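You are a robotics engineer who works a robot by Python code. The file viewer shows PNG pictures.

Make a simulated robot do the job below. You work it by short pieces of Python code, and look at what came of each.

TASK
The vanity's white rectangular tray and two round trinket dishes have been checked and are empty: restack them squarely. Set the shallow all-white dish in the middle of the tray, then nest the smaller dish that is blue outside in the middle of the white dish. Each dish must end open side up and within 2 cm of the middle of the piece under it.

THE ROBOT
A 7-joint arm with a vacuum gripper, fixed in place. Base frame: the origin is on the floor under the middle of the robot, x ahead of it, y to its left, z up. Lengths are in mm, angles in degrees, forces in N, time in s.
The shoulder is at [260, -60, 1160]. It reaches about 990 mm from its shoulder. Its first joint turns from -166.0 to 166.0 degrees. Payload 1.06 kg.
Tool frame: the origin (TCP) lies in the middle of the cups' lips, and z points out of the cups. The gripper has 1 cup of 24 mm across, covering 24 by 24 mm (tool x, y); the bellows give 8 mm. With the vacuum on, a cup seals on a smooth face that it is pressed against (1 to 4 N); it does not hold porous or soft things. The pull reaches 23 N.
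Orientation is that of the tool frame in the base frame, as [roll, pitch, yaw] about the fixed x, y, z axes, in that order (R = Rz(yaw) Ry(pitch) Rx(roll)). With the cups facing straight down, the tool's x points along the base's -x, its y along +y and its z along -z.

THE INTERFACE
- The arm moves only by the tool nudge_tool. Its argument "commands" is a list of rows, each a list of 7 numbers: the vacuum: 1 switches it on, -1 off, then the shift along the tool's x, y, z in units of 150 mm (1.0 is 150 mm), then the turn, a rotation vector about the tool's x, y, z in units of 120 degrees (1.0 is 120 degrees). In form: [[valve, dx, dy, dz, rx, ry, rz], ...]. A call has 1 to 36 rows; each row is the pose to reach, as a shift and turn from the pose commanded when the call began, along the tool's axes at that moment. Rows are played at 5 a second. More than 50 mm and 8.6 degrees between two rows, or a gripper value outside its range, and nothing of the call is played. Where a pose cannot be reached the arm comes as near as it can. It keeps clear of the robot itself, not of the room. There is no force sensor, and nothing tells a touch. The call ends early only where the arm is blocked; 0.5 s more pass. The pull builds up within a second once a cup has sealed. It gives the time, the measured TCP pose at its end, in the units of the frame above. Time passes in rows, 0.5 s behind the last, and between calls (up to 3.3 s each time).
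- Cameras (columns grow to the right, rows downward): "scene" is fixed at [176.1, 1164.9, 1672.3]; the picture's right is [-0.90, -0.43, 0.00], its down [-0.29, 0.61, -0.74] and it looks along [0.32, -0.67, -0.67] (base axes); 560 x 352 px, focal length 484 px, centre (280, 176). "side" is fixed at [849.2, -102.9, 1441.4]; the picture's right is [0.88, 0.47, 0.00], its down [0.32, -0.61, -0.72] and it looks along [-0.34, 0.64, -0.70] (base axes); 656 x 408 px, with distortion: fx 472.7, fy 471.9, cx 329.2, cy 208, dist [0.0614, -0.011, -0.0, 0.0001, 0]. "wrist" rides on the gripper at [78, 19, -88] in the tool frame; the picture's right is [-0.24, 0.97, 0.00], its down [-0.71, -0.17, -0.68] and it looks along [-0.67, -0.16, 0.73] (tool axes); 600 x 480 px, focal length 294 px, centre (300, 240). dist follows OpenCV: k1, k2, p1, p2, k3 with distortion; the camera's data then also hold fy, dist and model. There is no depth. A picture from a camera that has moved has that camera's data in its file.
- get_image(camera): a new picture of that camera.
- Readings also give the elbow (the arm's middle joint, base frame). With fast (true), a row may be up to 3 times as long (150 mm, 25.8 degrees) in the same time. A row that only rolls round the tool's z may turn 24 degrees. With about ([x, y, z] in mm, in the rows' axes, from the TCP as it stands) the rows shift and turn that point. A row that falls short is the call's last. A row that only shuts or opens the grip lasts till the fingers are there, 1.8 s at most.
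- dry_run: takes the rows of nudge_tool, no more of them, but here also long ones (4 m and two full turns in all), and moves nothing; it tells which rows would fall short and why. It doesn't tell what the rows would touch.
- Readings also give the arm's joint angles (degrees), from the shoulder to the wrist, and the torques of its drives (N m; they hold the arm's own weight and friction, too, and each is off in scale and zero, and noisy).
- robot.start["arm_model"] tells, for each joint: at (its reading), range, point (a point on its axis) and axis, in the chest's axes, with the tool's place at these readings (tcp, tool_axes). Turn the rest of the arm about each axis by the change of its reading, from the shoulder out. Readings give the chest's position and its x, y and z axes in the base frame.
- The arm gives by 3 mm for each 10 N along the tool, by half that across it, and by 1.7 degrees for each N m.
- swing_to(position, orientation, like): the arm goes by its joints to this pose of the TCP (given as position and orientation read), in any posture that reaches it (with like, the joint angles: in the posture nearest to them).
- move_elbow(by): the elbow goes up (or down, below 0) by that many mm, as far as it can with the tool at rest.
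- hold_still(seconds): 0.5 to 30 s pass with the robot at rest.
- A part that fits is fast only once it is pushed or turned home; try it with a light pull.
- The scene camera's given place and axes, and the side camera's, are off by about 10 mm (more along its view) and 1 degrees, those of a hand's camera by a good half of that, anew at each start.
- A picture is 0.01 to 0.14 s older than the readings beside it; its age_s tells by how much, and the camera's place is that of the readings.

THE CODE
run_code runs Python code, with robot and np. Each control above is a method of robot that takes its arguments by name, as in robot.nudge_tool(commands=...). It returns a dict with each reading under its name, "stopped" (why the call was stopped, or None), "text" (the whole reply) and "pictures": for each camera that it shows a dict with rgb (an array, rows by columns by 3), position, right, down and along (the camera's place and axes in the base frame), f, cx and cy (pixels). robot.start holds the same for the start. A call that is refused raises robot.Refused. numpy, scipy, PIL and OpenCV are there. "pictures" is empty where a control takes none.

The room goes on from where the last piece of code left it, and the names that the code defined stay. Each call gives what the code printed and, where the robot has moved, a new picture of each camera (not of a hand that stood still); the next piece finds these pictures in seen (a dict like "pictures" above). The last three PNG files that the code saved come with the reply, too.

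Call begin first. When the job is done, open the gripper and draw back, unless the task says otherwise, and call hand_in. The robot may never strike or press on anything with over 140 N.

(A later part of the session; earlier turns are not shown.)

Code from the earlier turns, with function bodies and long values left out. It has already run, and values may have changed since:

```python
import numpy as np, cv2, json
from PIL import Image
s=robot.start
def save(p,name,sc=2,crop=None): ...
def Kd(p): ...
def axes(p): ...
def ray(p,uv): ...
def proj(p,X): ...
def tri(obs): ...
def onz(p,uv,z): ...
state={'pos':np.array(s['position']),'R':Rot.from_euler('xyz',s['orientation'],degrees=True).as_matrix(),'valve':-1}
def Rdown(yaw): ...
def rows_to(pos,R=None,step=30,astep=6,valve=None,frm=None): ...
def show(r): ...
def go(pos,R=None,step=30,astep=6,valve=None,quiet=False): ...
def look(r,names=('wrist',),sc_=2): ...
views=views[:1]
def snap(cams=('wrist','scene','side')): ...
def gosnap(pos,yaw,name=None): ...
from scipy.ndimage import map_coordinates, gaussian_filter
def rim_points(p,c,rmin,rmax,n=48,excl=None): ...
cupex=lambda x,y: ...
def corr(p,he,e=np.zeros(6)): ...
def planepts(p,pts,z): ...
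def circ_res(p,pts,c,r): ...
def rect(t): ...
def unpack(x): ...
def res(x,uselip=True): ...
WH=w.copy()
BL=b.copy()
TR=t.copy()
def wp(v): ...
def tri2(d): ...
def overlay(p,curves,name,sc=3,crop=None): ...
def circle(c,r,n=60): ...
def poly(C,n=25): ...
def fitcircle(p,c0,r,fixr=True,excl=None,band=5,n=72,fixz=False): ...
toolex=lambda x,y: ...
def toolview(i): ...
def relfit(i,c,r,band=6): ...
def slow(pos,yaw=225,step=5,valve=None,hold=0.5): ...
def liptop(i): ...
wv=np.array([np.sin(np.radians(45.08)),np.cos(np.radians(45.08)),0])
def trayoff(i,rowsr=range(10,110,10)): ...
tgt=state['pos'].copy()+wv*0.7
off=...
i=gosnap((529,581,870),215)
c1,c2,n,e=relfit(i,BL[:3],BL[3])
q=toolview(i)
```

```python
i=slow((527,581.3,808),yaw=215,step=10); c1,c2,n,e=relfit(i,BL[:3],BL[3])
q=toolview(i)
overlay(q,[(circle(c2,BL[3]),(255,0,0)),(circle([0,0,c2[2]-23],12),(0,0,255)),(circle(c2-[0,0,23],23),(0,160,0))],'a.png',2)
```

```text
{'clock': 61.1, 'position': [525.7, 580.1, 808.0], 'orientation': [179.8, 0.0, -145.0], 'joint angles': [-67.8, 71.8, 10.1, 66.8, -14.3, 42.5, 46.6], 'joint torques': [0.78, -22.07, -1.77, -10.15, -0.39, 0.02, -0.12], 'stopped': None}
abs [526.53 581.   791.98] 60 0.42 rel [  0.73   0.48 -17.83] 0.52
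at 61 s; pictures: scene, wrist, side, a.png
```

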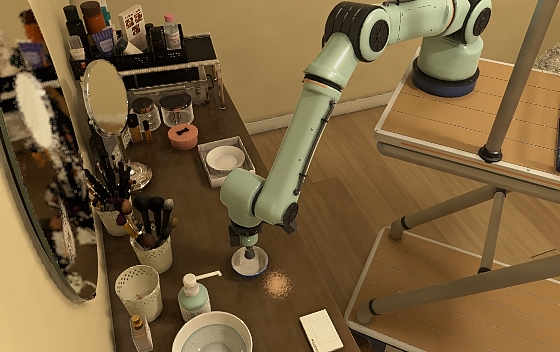

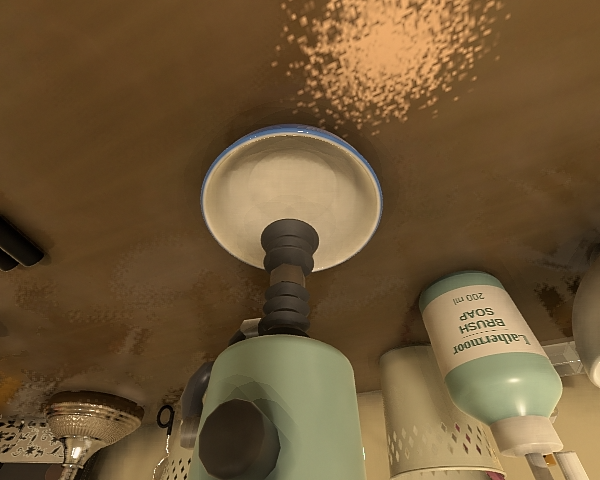

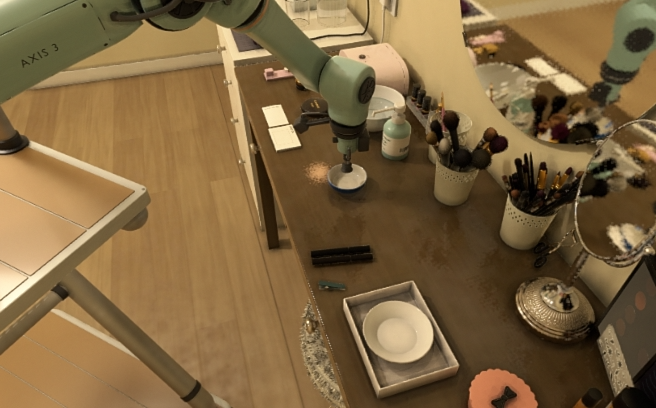

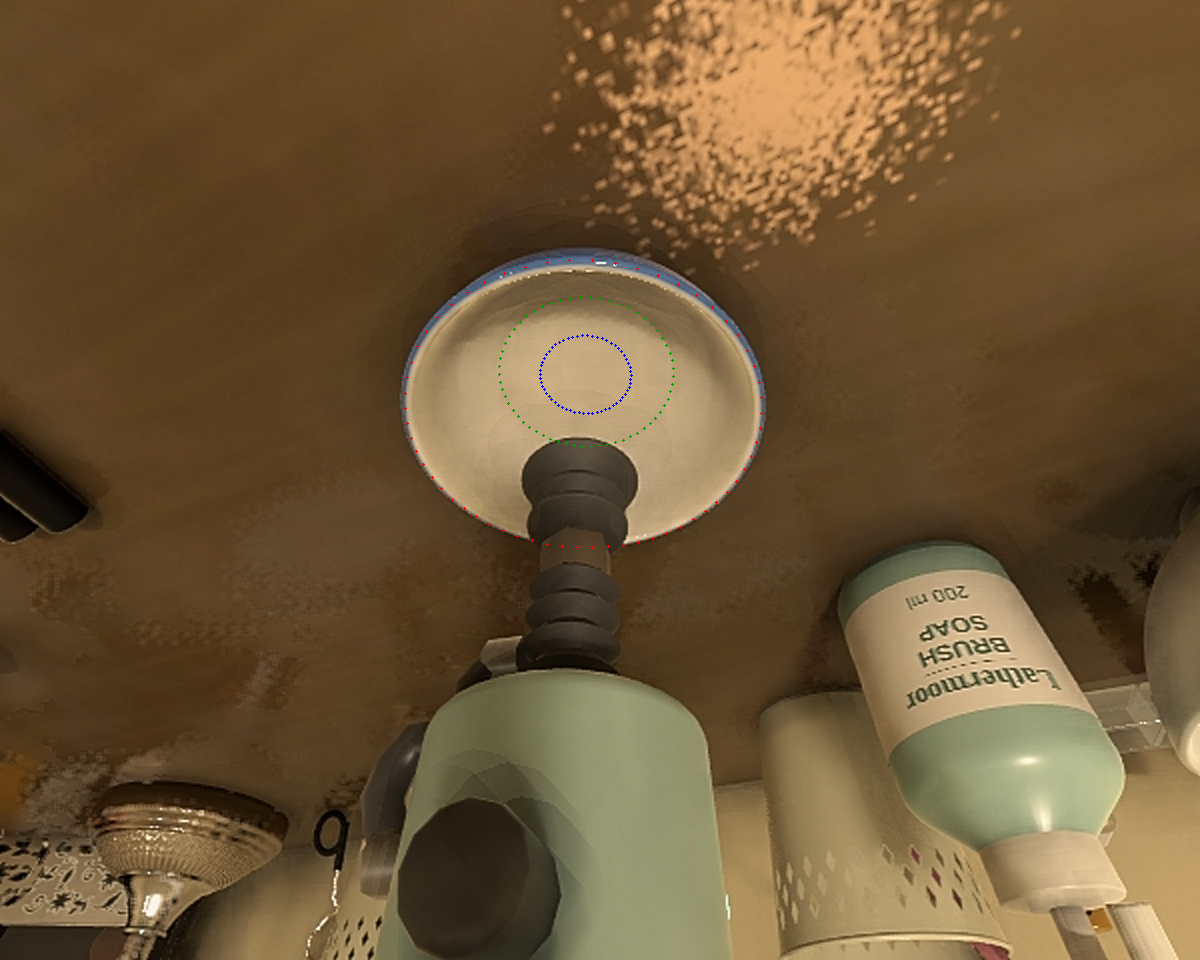

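```python
i=slow((527.5,581.5,778),yaw=215,step=5); c1,c2,n,e=relfit(i,BL[:3],BL[3]); print(liptop(i))
if n>35 and np.linalg.norm(c2[:2])<5:
    for z in (769,766,763):
        i=slow((527.5,581.5,z),yaw=215,step=3); c1,c2,n,e=relfit(i,BL[:3],BL[3]); print(z,liptop(i))
        if liptop(i)>222: break
save(views[i]['pics']['wrist'],'a.png',3,(140,110,450,360))
```

```text
{'clock': 63.2, 'position': [526.2, 580.5, 781.0], 'orientation': [179.8, 0.0, -145.0], 'joint angles': [-67.8, 75.1, 10.1, 64.5, -14.8, 41.4, 46.6], 'joint torques': [0.77, -22.11, -1.91, -10.05, -0.4, 0.01, -0.15], 'stopped': None}
abs [527.45 580.92 791.47] 61 0.6 rel [ 0.17  0.93 10.89] 0.72
218.7179245283019
{'clock': 64.6, 'position': [525.6, 580.7, 769.6], 'orientation': [179.8, 0.0, -145.0], 'joint angles': [-67.9, 76.3, 10.1, 63.7, -14.9, 41.1, 46.6], 'joint torques': [0.9, -22.11, -1.78, -9.91, -0.42, 0.02, -0.15], 'stopped': None}
abs [525.45 582.06 791.05] 52 0.58 rel [-0.33  1.1  21.08] 0.72
769 218.7160292921074
{'clock': 65.6, 'position': [526.8, 581.2, 767.4], 'orientation': [179.8, 0.0, -145.0], 'joint angles': [-67.9, 76.6, 10.1, 63.3, -15.0, 41.1, 46.6], 'joint torques': [0.71, -22.02, -1.99, -9.91, -0.4, 0.03, -0.14], 'stopped': None}
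abs [525.37 580.92 791.81] 50 0.58 rel [ 0.05  0.58 23.38] 0.58
766 219.0
{'clock': 66.8, 'position': [526.7, 581.1, 765.8], 'orientation': [179.9, 0.1, -145.1], 'joint angles': [-67.9, 76.9, 10.1, 63.1, -15.0, 41.1, 46.6], 'joint torques': [1.38, -20.72, -2.12, -8.86, -0.36, 0.16, -0.14], 'stopped': None}
abs [525.03 580.53 792.21] 48 0.54 rel [-0.13  0.57 26.15] 0.54
763 223.0
at 67 s; pictures: scene, wrist, side, a.png
```

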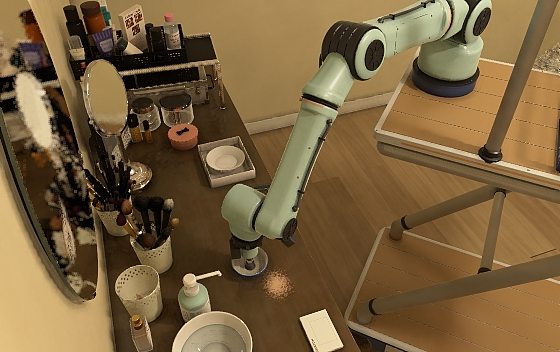

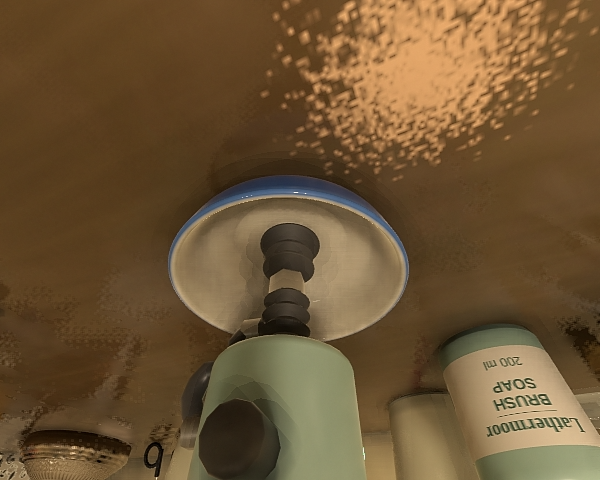

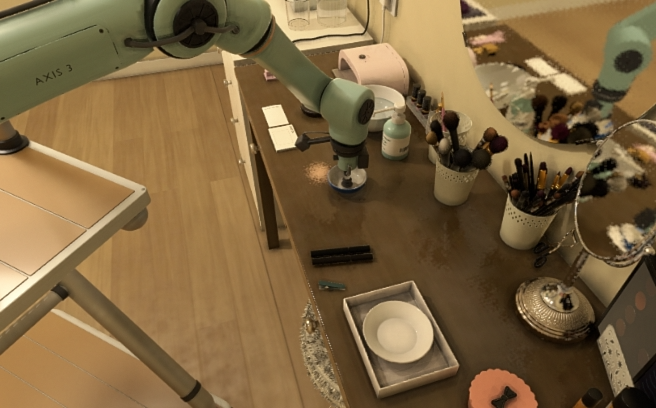

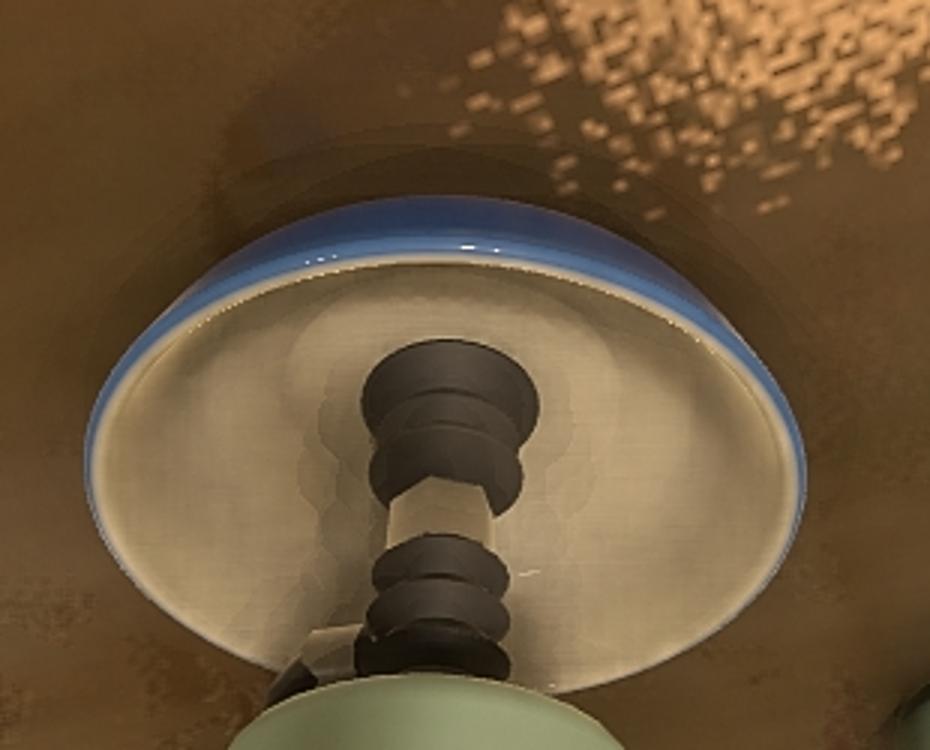

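```python
i=slow((527.5,581.5,762.7),yaw=215,valve=1,hold=1.2); print(liptop(i))
i=slow((527.5,581.5,787),yaw=215,step=3); print(liptop(i))
q=toolview(i); cb,_,pts,e=fitcircle(q,[0,.5,25],BL[3],excl=toolex,band=6); print('held rel',cb,len(pts),e)
```

```text
{'clock': 68.5, 'position': [526.2, 580.9, 764.6], 'orientation': [179.9, -0.1, -145.0], 'joint angles': [-67.9, 77.0, 10.1, 63.0, -15.0, 41.1, 46.6], 'joint torques': [0.3, -10.62, -1.25, -1.08, 0.38, -0.04, -0.15], 'stopped': None}
223.0
{'clock': 71.5, 'position': [525.4, 580.6, 789.1], 'orientation': [-180.0, 0.0, -144.9], 'joint angles': [-67.1, 74.1, 11.3, 65.5, -16.4, 41.8, 47.6], 'joint torques': [0.78, -10.92, -1.71, -1.52, 0.31, -0.02, -0.12], 'stopped': None}
221.2992900054615
held rel [-0.02  0.51 25.01] 49 0.404323057291336
at 72 s; pictures: scene, wrist, side
```

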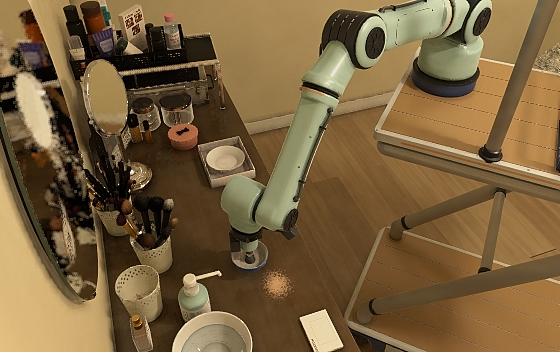

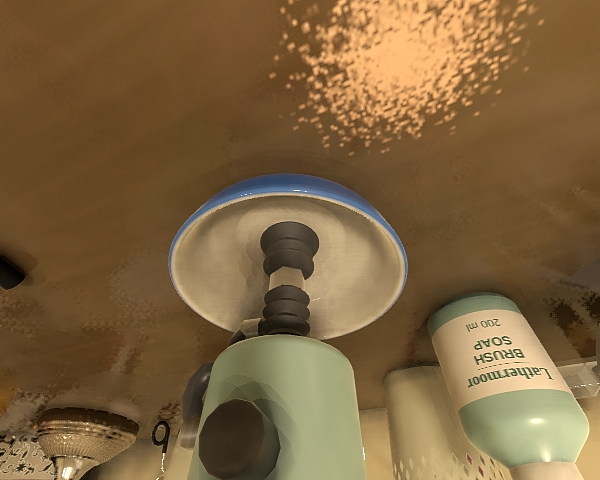

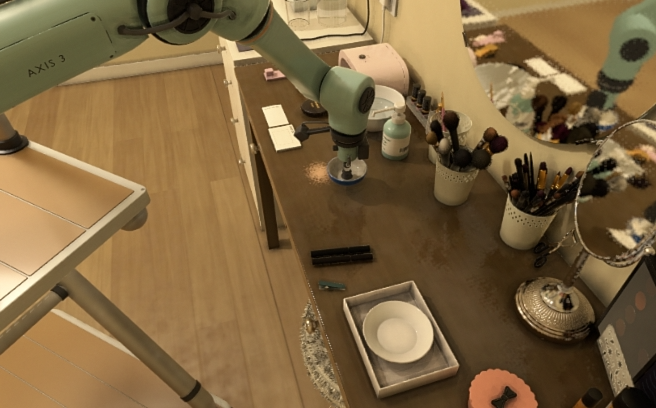

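```python
go((527.5,581.5,860),step=10,quiet=True)
i=slow((758,290.5,860),yaw=149,step=13)
q=toolview(i); cb,_,pts,e=fitcircle(q,[0,0,23.5],BL[3],excl=toolex,band=6); print('held rel',cb,len(pts),e)
p=wp(i)
overlay(p,[(poly(rect(TR)),(255,0,0)),(circle([757.3,290.2,788.3],WH[3]),(0,0,255))],'a.png',2)
```

```text
{'clock': 80.2, 'position': [757.0, 288.4, 860.4], 'orientation': [-179.8, -0.2, 149.0], 'joint angles': [-43.9, 58.5, -3.7, 88.0, 5.8, 33.9, 68.2], 'joint torques': [1.01, -10.01, -2.0, -1.73, 0.27, 0.0, -0.16], 'stopped': None}
held rel [ 0.14 -0.01 23.47] 44 0.49021285334116893
at 80 s; pictures: scene, wrist, side, a.png
```

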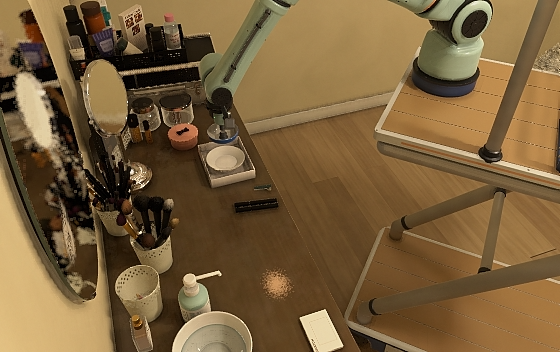

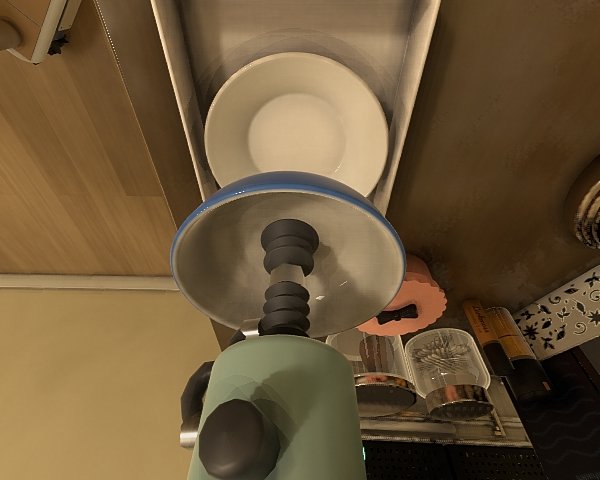

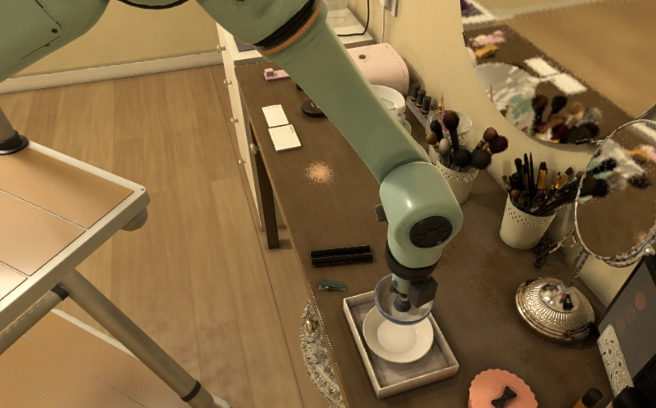

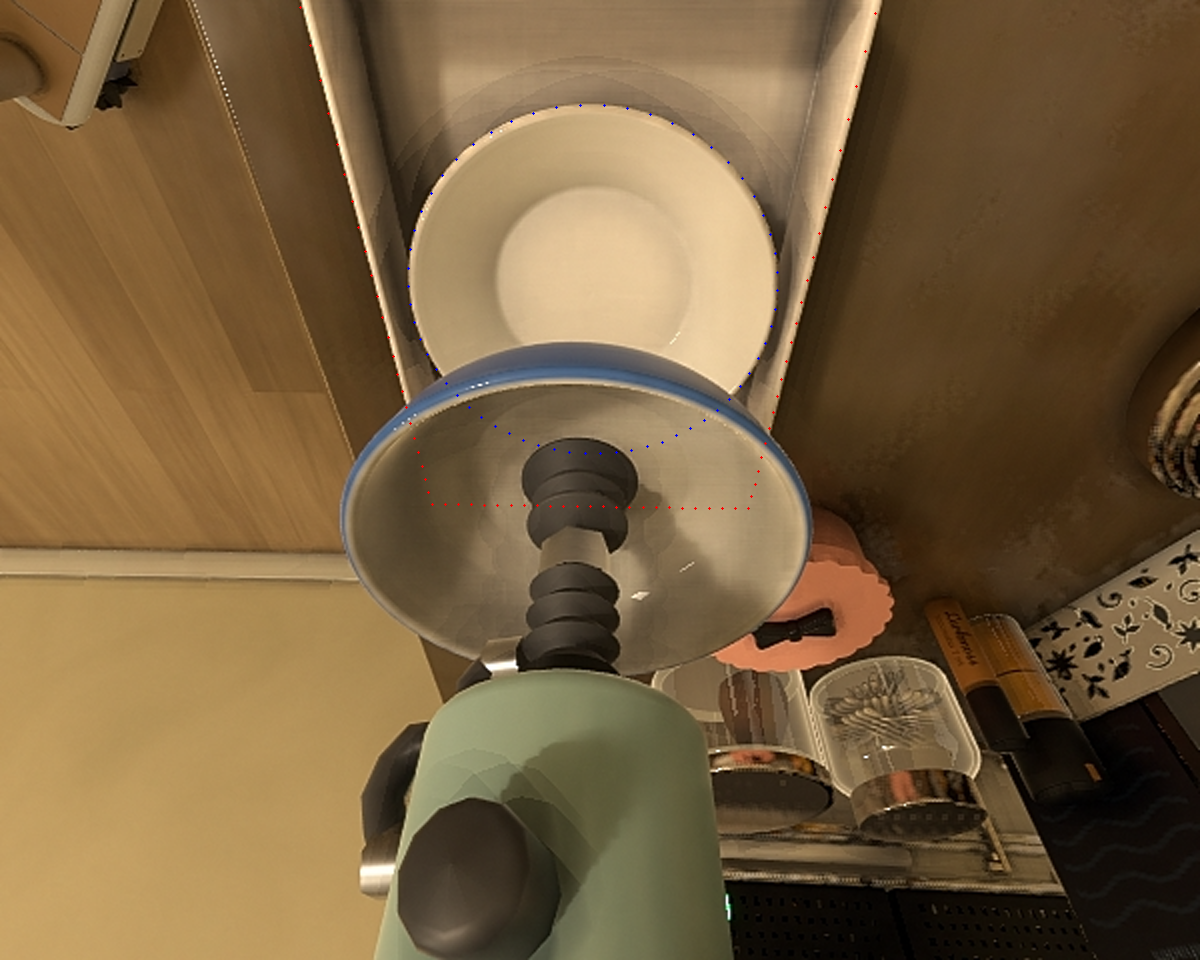

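```python
blueex=lambda x,y: (((x-288)/128)**2+((y-256)/93)**2<1) or toolex(x,y)
def stackoff(i):
    q=toolview(i); p=wp(i); tcp=p['position']-q['position']
    cw,_,pts,e=fitcircle(q,np.array([757.3,290.2,788.3])-tcp,WH[3],excl=blueex,band=6,n=120)
    cb,_,pts2,e2=fitcircle(q,[0,0,23.5],BL[3],excl=toolex,band=6)
    print('tcp',tcp,'white rel',cw,len(pts),round(e,2),'blue rel',cb,'lip',round(liptop(i),1)); return cw-cb
i=slow((758.3,291,805),yaw=149,step=8); d=stackoff(i); print(d)
tgt=state['pos']+np.r_[np.clip(d[:2],-3,3)*.7,0]; tgt[2]=783
i=slow(tgt,yaw=149,step=4); d=stackoff(i); print(d)
save(views[i]['pics']['wrist'],'a.png',2)
```

```text
{'clock': 82.6, 'position': [757.0, 291.2, 805.2], 'orientation': [-179.8, -0.2, 149.1], 'joint angles': [-43.7, 64.8, -3.2, 85.2, 5.9, 30.4, 68.2], 'joint torques': [0.77, -10.86, -2.15, -1.55, 0.24, 0.04, -0.14], 'stopped': None}
tcp [756.39 288.65 804.78] white rel [  0.31   0.68 -16.81] 61 0.2 blue rel [-0.1   0.3  23.99] lip 218.4
[  0.41   0.38 -40.8 ]
{'clock': 84.7, 'position': [756.8, 291.0, 783.1], 'orientation': [-179.9, -0.1, 149.0], 'joint angles': [-43.6, 67.3, -3.0, 83.6, 5.9, 29.5, 68.3], 'joint torques': [0.76, -10.57, -2.13, -1.42, 0.25, 0.01, -0.14], 'stopped': None}
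tcp [755.6  290.05 783.38] white rel [-0.05 -0.33  4.46] 63 0.21 blue rel [ 0.27 -0.13 22.7 ] lip 218.0
[ -0.31  -0.19 -18.24]
at 85 s; pictures: scene, wrist, side, a.png
```

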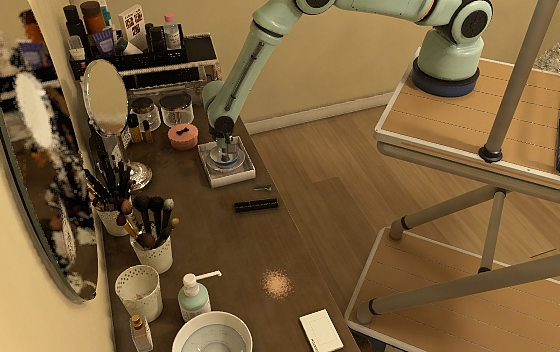

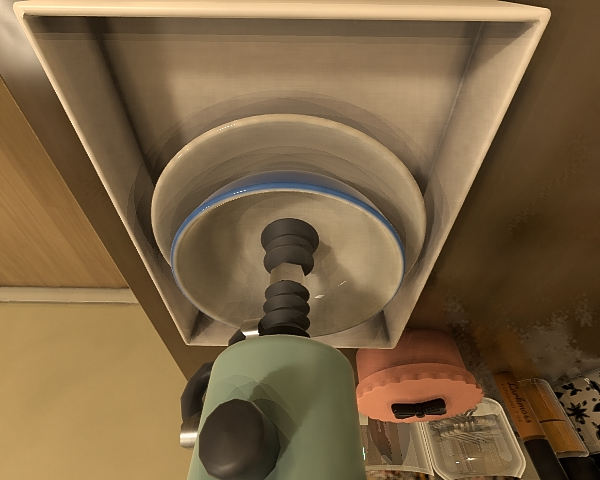

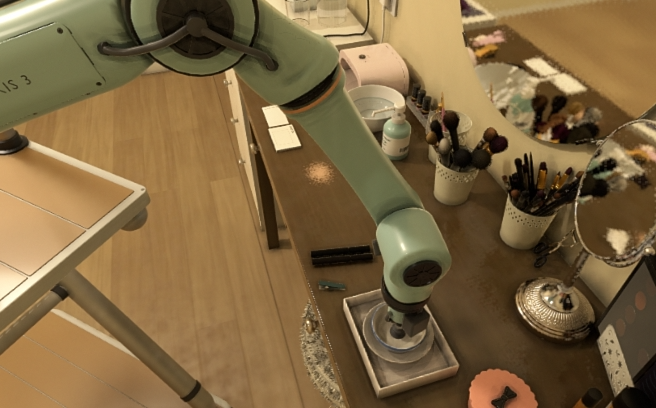

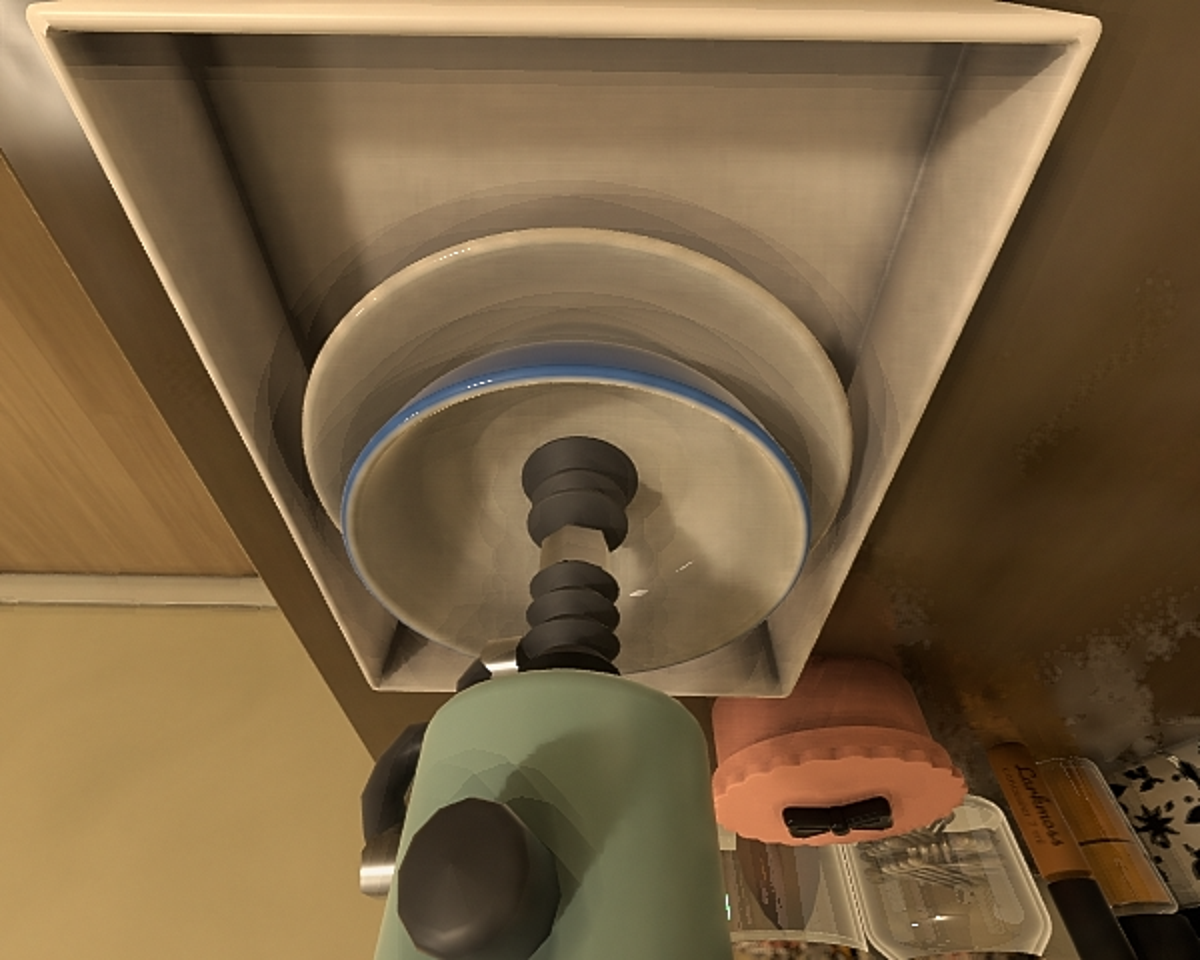

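```python
t0=views[i]['r']['joint torques']
for z in (778,775.5,773.5,771.5):
    tgt[2]=z
    i=slow(tgt,yaw=149,step=1.5); d=stackoff(i); tq=views[i]['r']['joint torques']; print(z,d,tq[1]-t0[1],tq[3]-t0[3])
    if tq[1]-t0[1]>1.0 and tq[3]-t0[3]>0.4: break
```

```text
{'clock': 86.1, 'position': [756.7, 291.6, 779.3], 'orientation': [-179.8, -0.2, 149.0], 'joint angles': [-43.6, 67.8, -3.0, 83.3, 5.9, 29.3, 68.3], 'joint torques': [1.05, -8.67, -1.74, -1.4, 0.28, -0.12, -0.15], 'stopped': None}
tcp [758.18 289.04 780.79] white rel [-0.18 -0.29  8.13] 66 0.21 blue rel [-0.38 -0.   23.55] lip 219.0
778 [  0.2   -0.29 -15.42] 1.9000000000000004 0.020000000000000018
{'clock': 87.1, 'position': [756.8, 291.3, 779.6], 'orientation': [-179.9, -0.1, 149.0], 'joint angles': [-43.6, 67.9, -3.0, 83.2, 5.9, 29.2, 68.3], 'joint torques': [0.95, -7.52, -1.47, -0.47, 0.34, -0.08, -0.15], 'stopped': None}
tcp [757.38 291.74 779.8 ] white rel [-0.24 -0.37  8.83] 66 0.2 blue rel [-0.06 -0.06 24.19] lip 220.0
775.5 [ -0.19  -0.3  -15.36] 3.0500000000000007 0.95
at 87 s; pictures: scene, wrist, side
```

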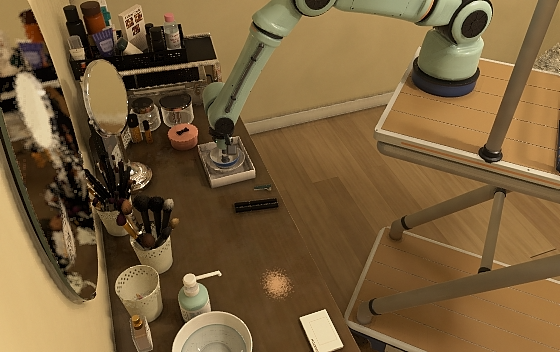

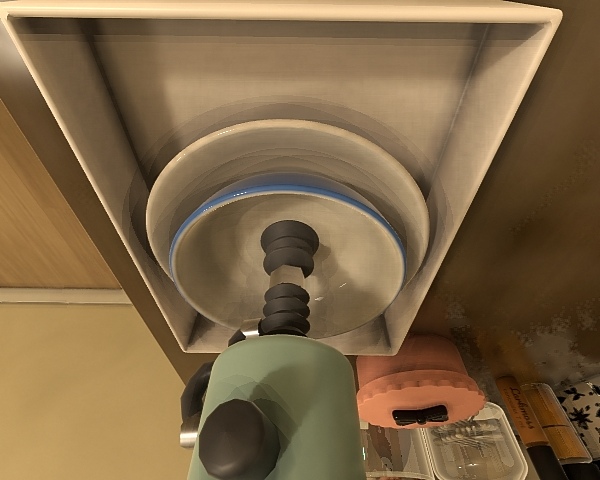

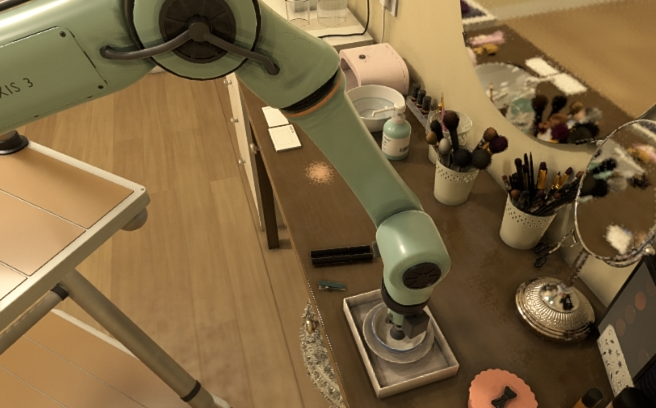

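```python
i=slow(tgt,yaw=149,valve=-1,hold=1.5); d=stackoff(i); print(d)
i=slow(tgt+[0,0,18],yaw=149,step=3); print(liptop(i))
save(views[i]['pics']['wrist'],'a.png',2)
```

```text
{'clock': 89.2, 'position': [757.4, 291.0, 776.9], 'orientation': [-179.9, -0.2, 149.0], 'joint angles': [-43.6, 68.1, -3.0, 83.1, 5.9, 29.0, 68.3], 'joint torques': [0.83, -19.31, -3.3, -7.47, -0.27, -0.03, -0.15], 'stopped': None}
tcp [757.98 289.85 776.69] white rel [-0.27 -0.34 11.62] 71 0.21 blue rel [-0.05 -0.06 26.91] lip 224.8
[ -0.22  -0.28 -15.28]
{'clock': 91.3, 'position': [756.6, 290.9, 792.9], 'orientation': [-179.8, -0.2, 149.0], 'joint angles': [-43.7, 66.2, -3.2, 84.3, 6.0, 29.9, 68.1], 'joint torques': [0.84, -19.96, -3.61, -8.15, -0.31, 0.03, -0.13], 'stopped': None}
218.7396265560166
at 91 s; pictures: scene, wrist, side, a.png
```

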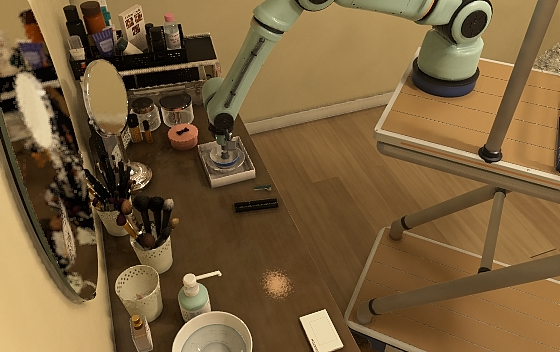

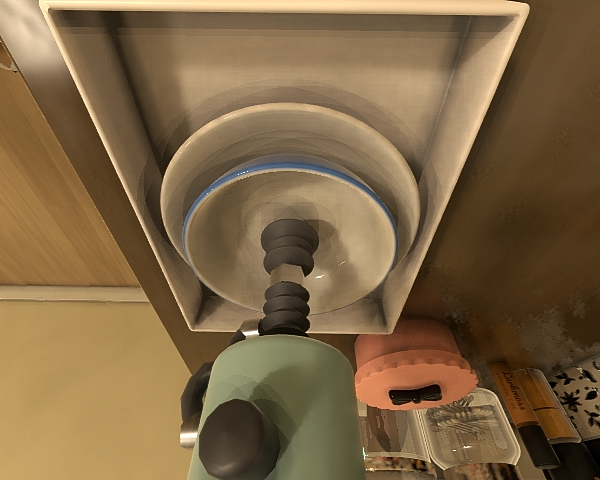

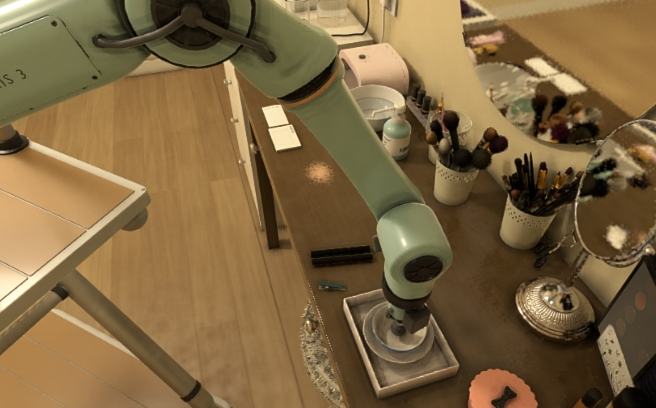

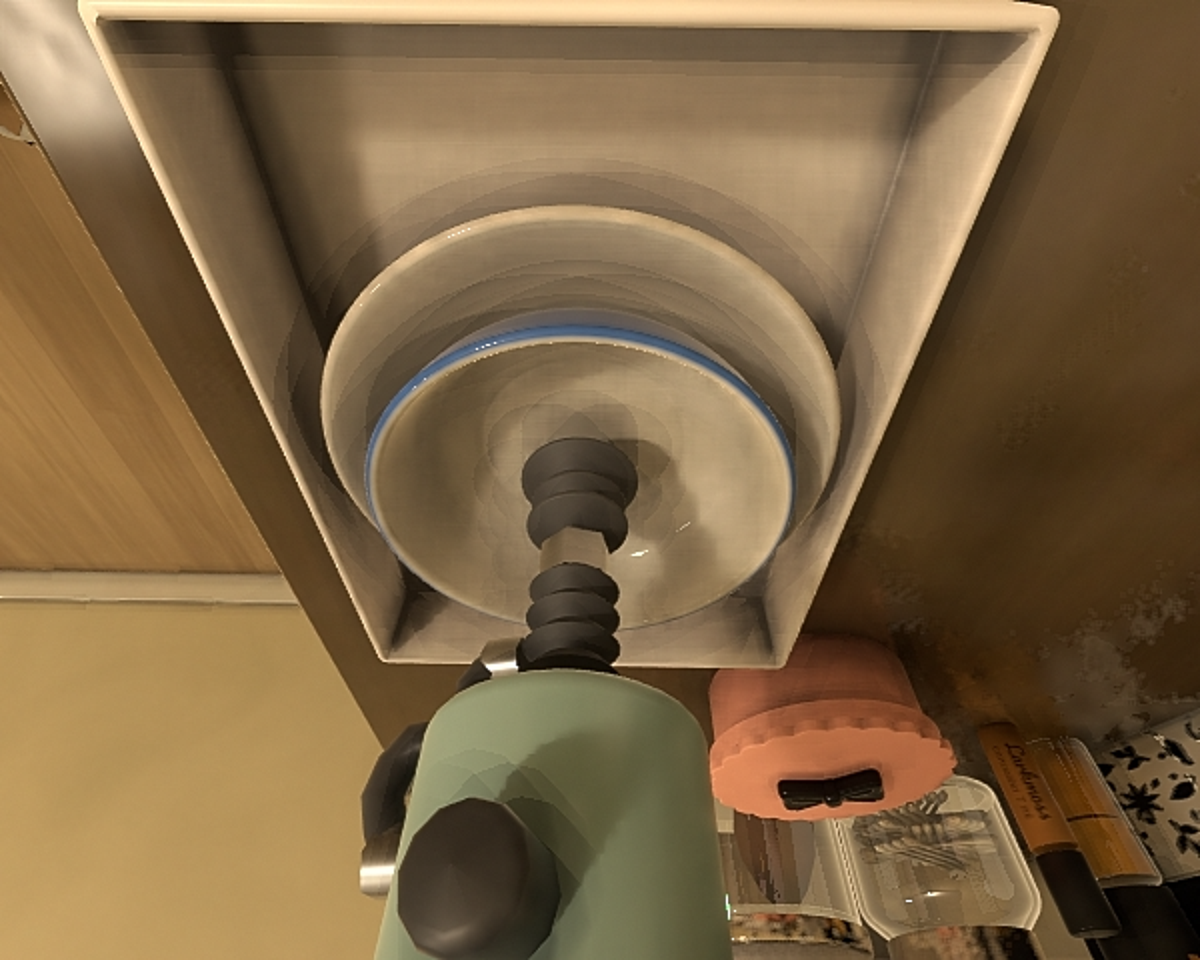

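```python
go(np.r_[tgt[:2],930],step=20,quiet=True)
i=gosnap((720,330,930),240)
p=wp(i)
cw,_,pts,e=fitcircle(p,[757.3,290.2,788.3],WH[3],band=4); print('white',cw,len(pts),e)
cb,_,pts,e=fitcircle(p,[757.3,290.2,803.5],BL[3],band=3); print('blue',cb,len(pts),e); print('tray',TR[:3])
overlay(p,[(poly(rect(TR)),(255,0,0)),(circle(cw,WH[3]),(0,160,0)),(circle(cb,BL[3]),(255,0,0))],'a.png',4,(70,0,360,200))
go((520,440,980),Rdown(200),quiet=True)
i=gosnap((300,520,980),180)
r=robot.hold_still(seconds=2); i=snap()
ims=[]
for k in ('scene','side'):
    a=s['pictures'][k]['rgb'].astype(float); b=views[i]['pics'][k]['rgb'].astype(float)
    b2=b*a.mean()/b.mean(); d=np.clip(np.abs(gaussian_filter((a-b2).mean(2),.8))*4,0,255).astype(np.uint8)
    ims.append(np.pad(d,((0,408-d.shape[0]),(0,0))))
Image.fromarray(np.hstack(ims)).save('b.png'); save(views[i]['pics']['side'],'c.png',2)
```

```text
{'clock': 97.1, 'position': [718.1, 330.7, 931.0], 'orientation': [179.8, -0.2, -120.2], 'joint angles': [-34.8, 49.5, 16.9, 96.5, -21.2, 37.2, 3.3], 'joint torques': [0.92, -18.36, -0.87, -9.5, -0.37, -0.02, -0.13], 'stopped': None}
white [758.75 291.36 785.86] 69 0.4898165846980569
blue [759.64 290.69 802.44] 72 0.1936737698358001
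tray [756.78 289.34 790.82]
{'clock': 101.7, 'position': [298.7, 522.3, 981.1], 'orientation': [179.9, -0.1, 180.0], 'joint angles': [-92.7, 43.1, 0.3, 96.7, -0.3, 40.1, 93.2], 'joint torques': [1.16, -17.79, -2.88, -9.86, -0.39, -0.02, -0.17], 'stopped': None}
at 104 s; pictures: scene, wrist, side, a.png, b.png, c.png
```

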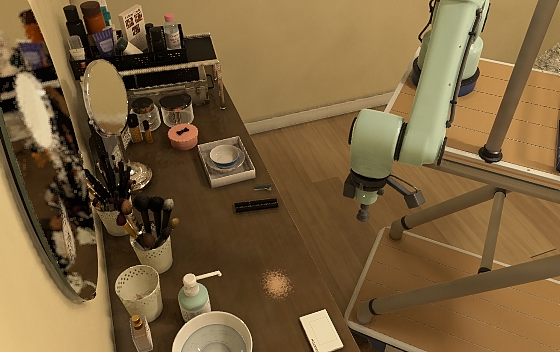

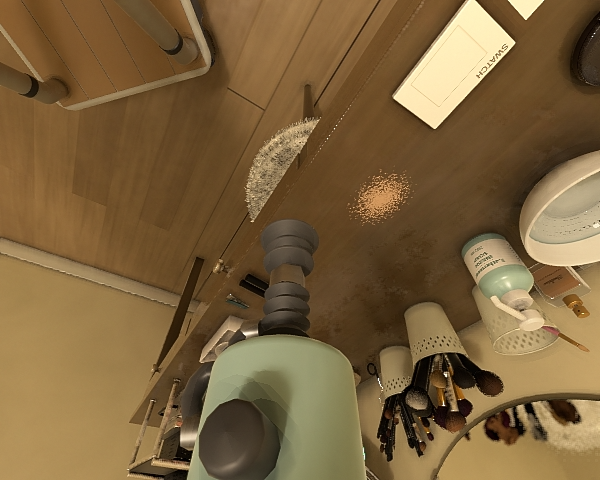

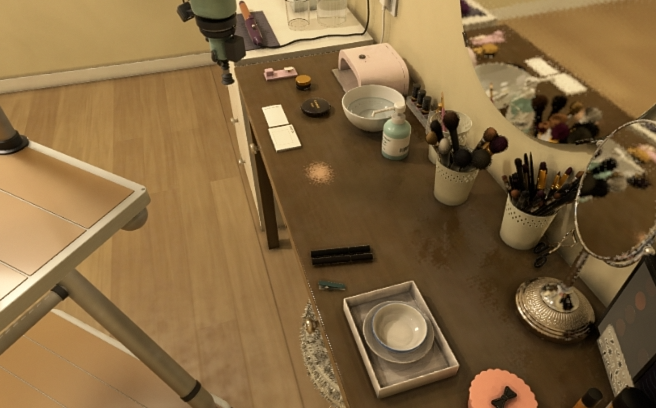

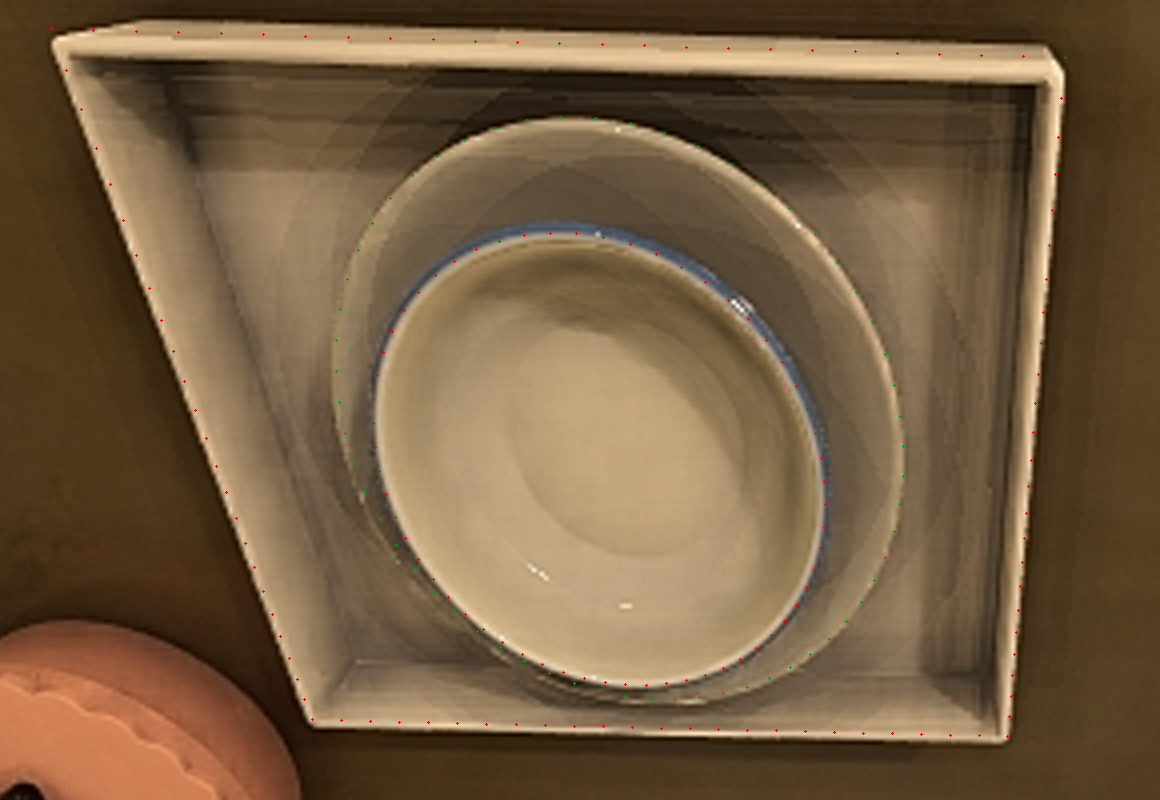

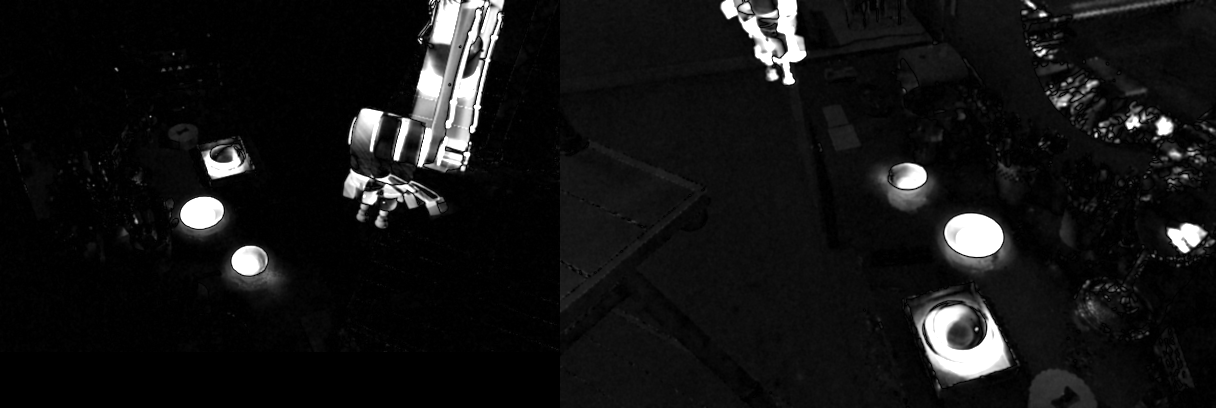

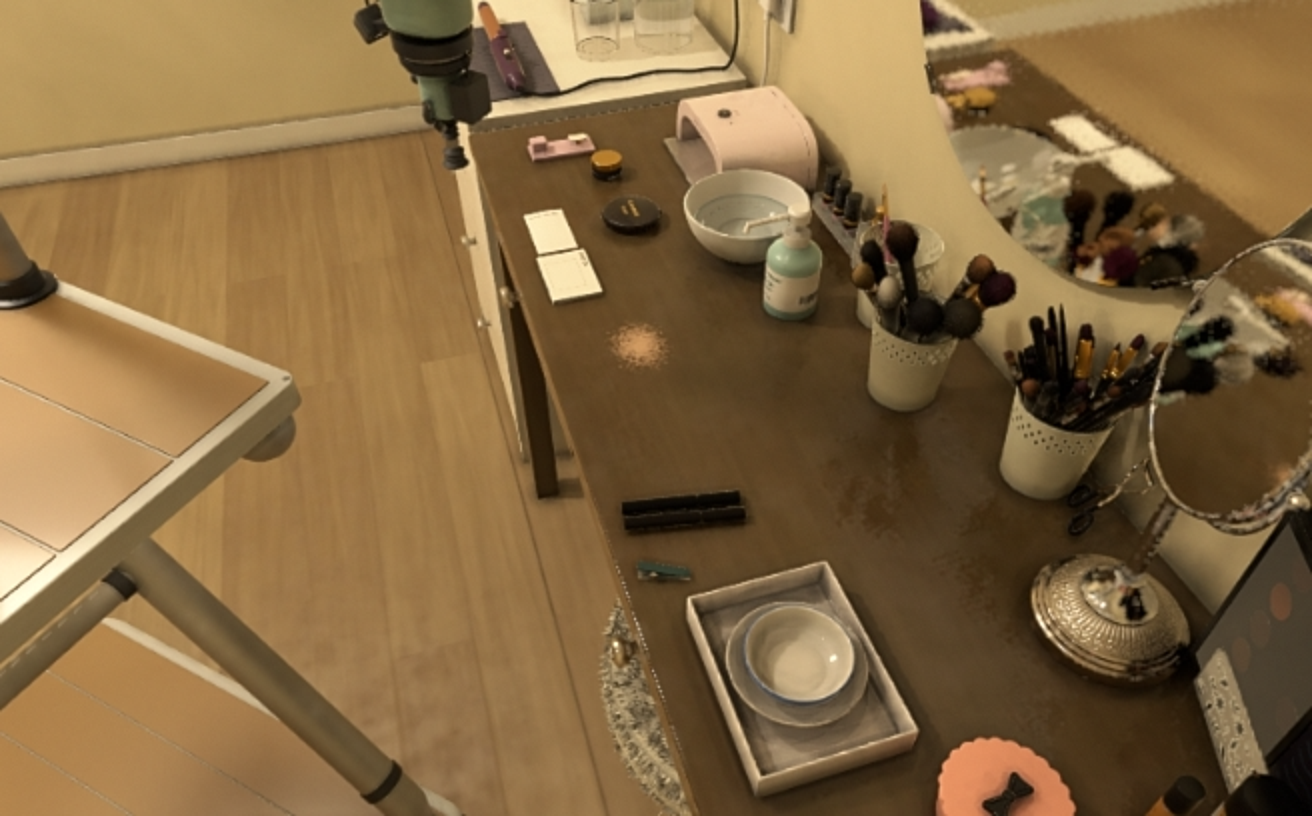

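Request:
hand_in()

```text
Handed in.
```

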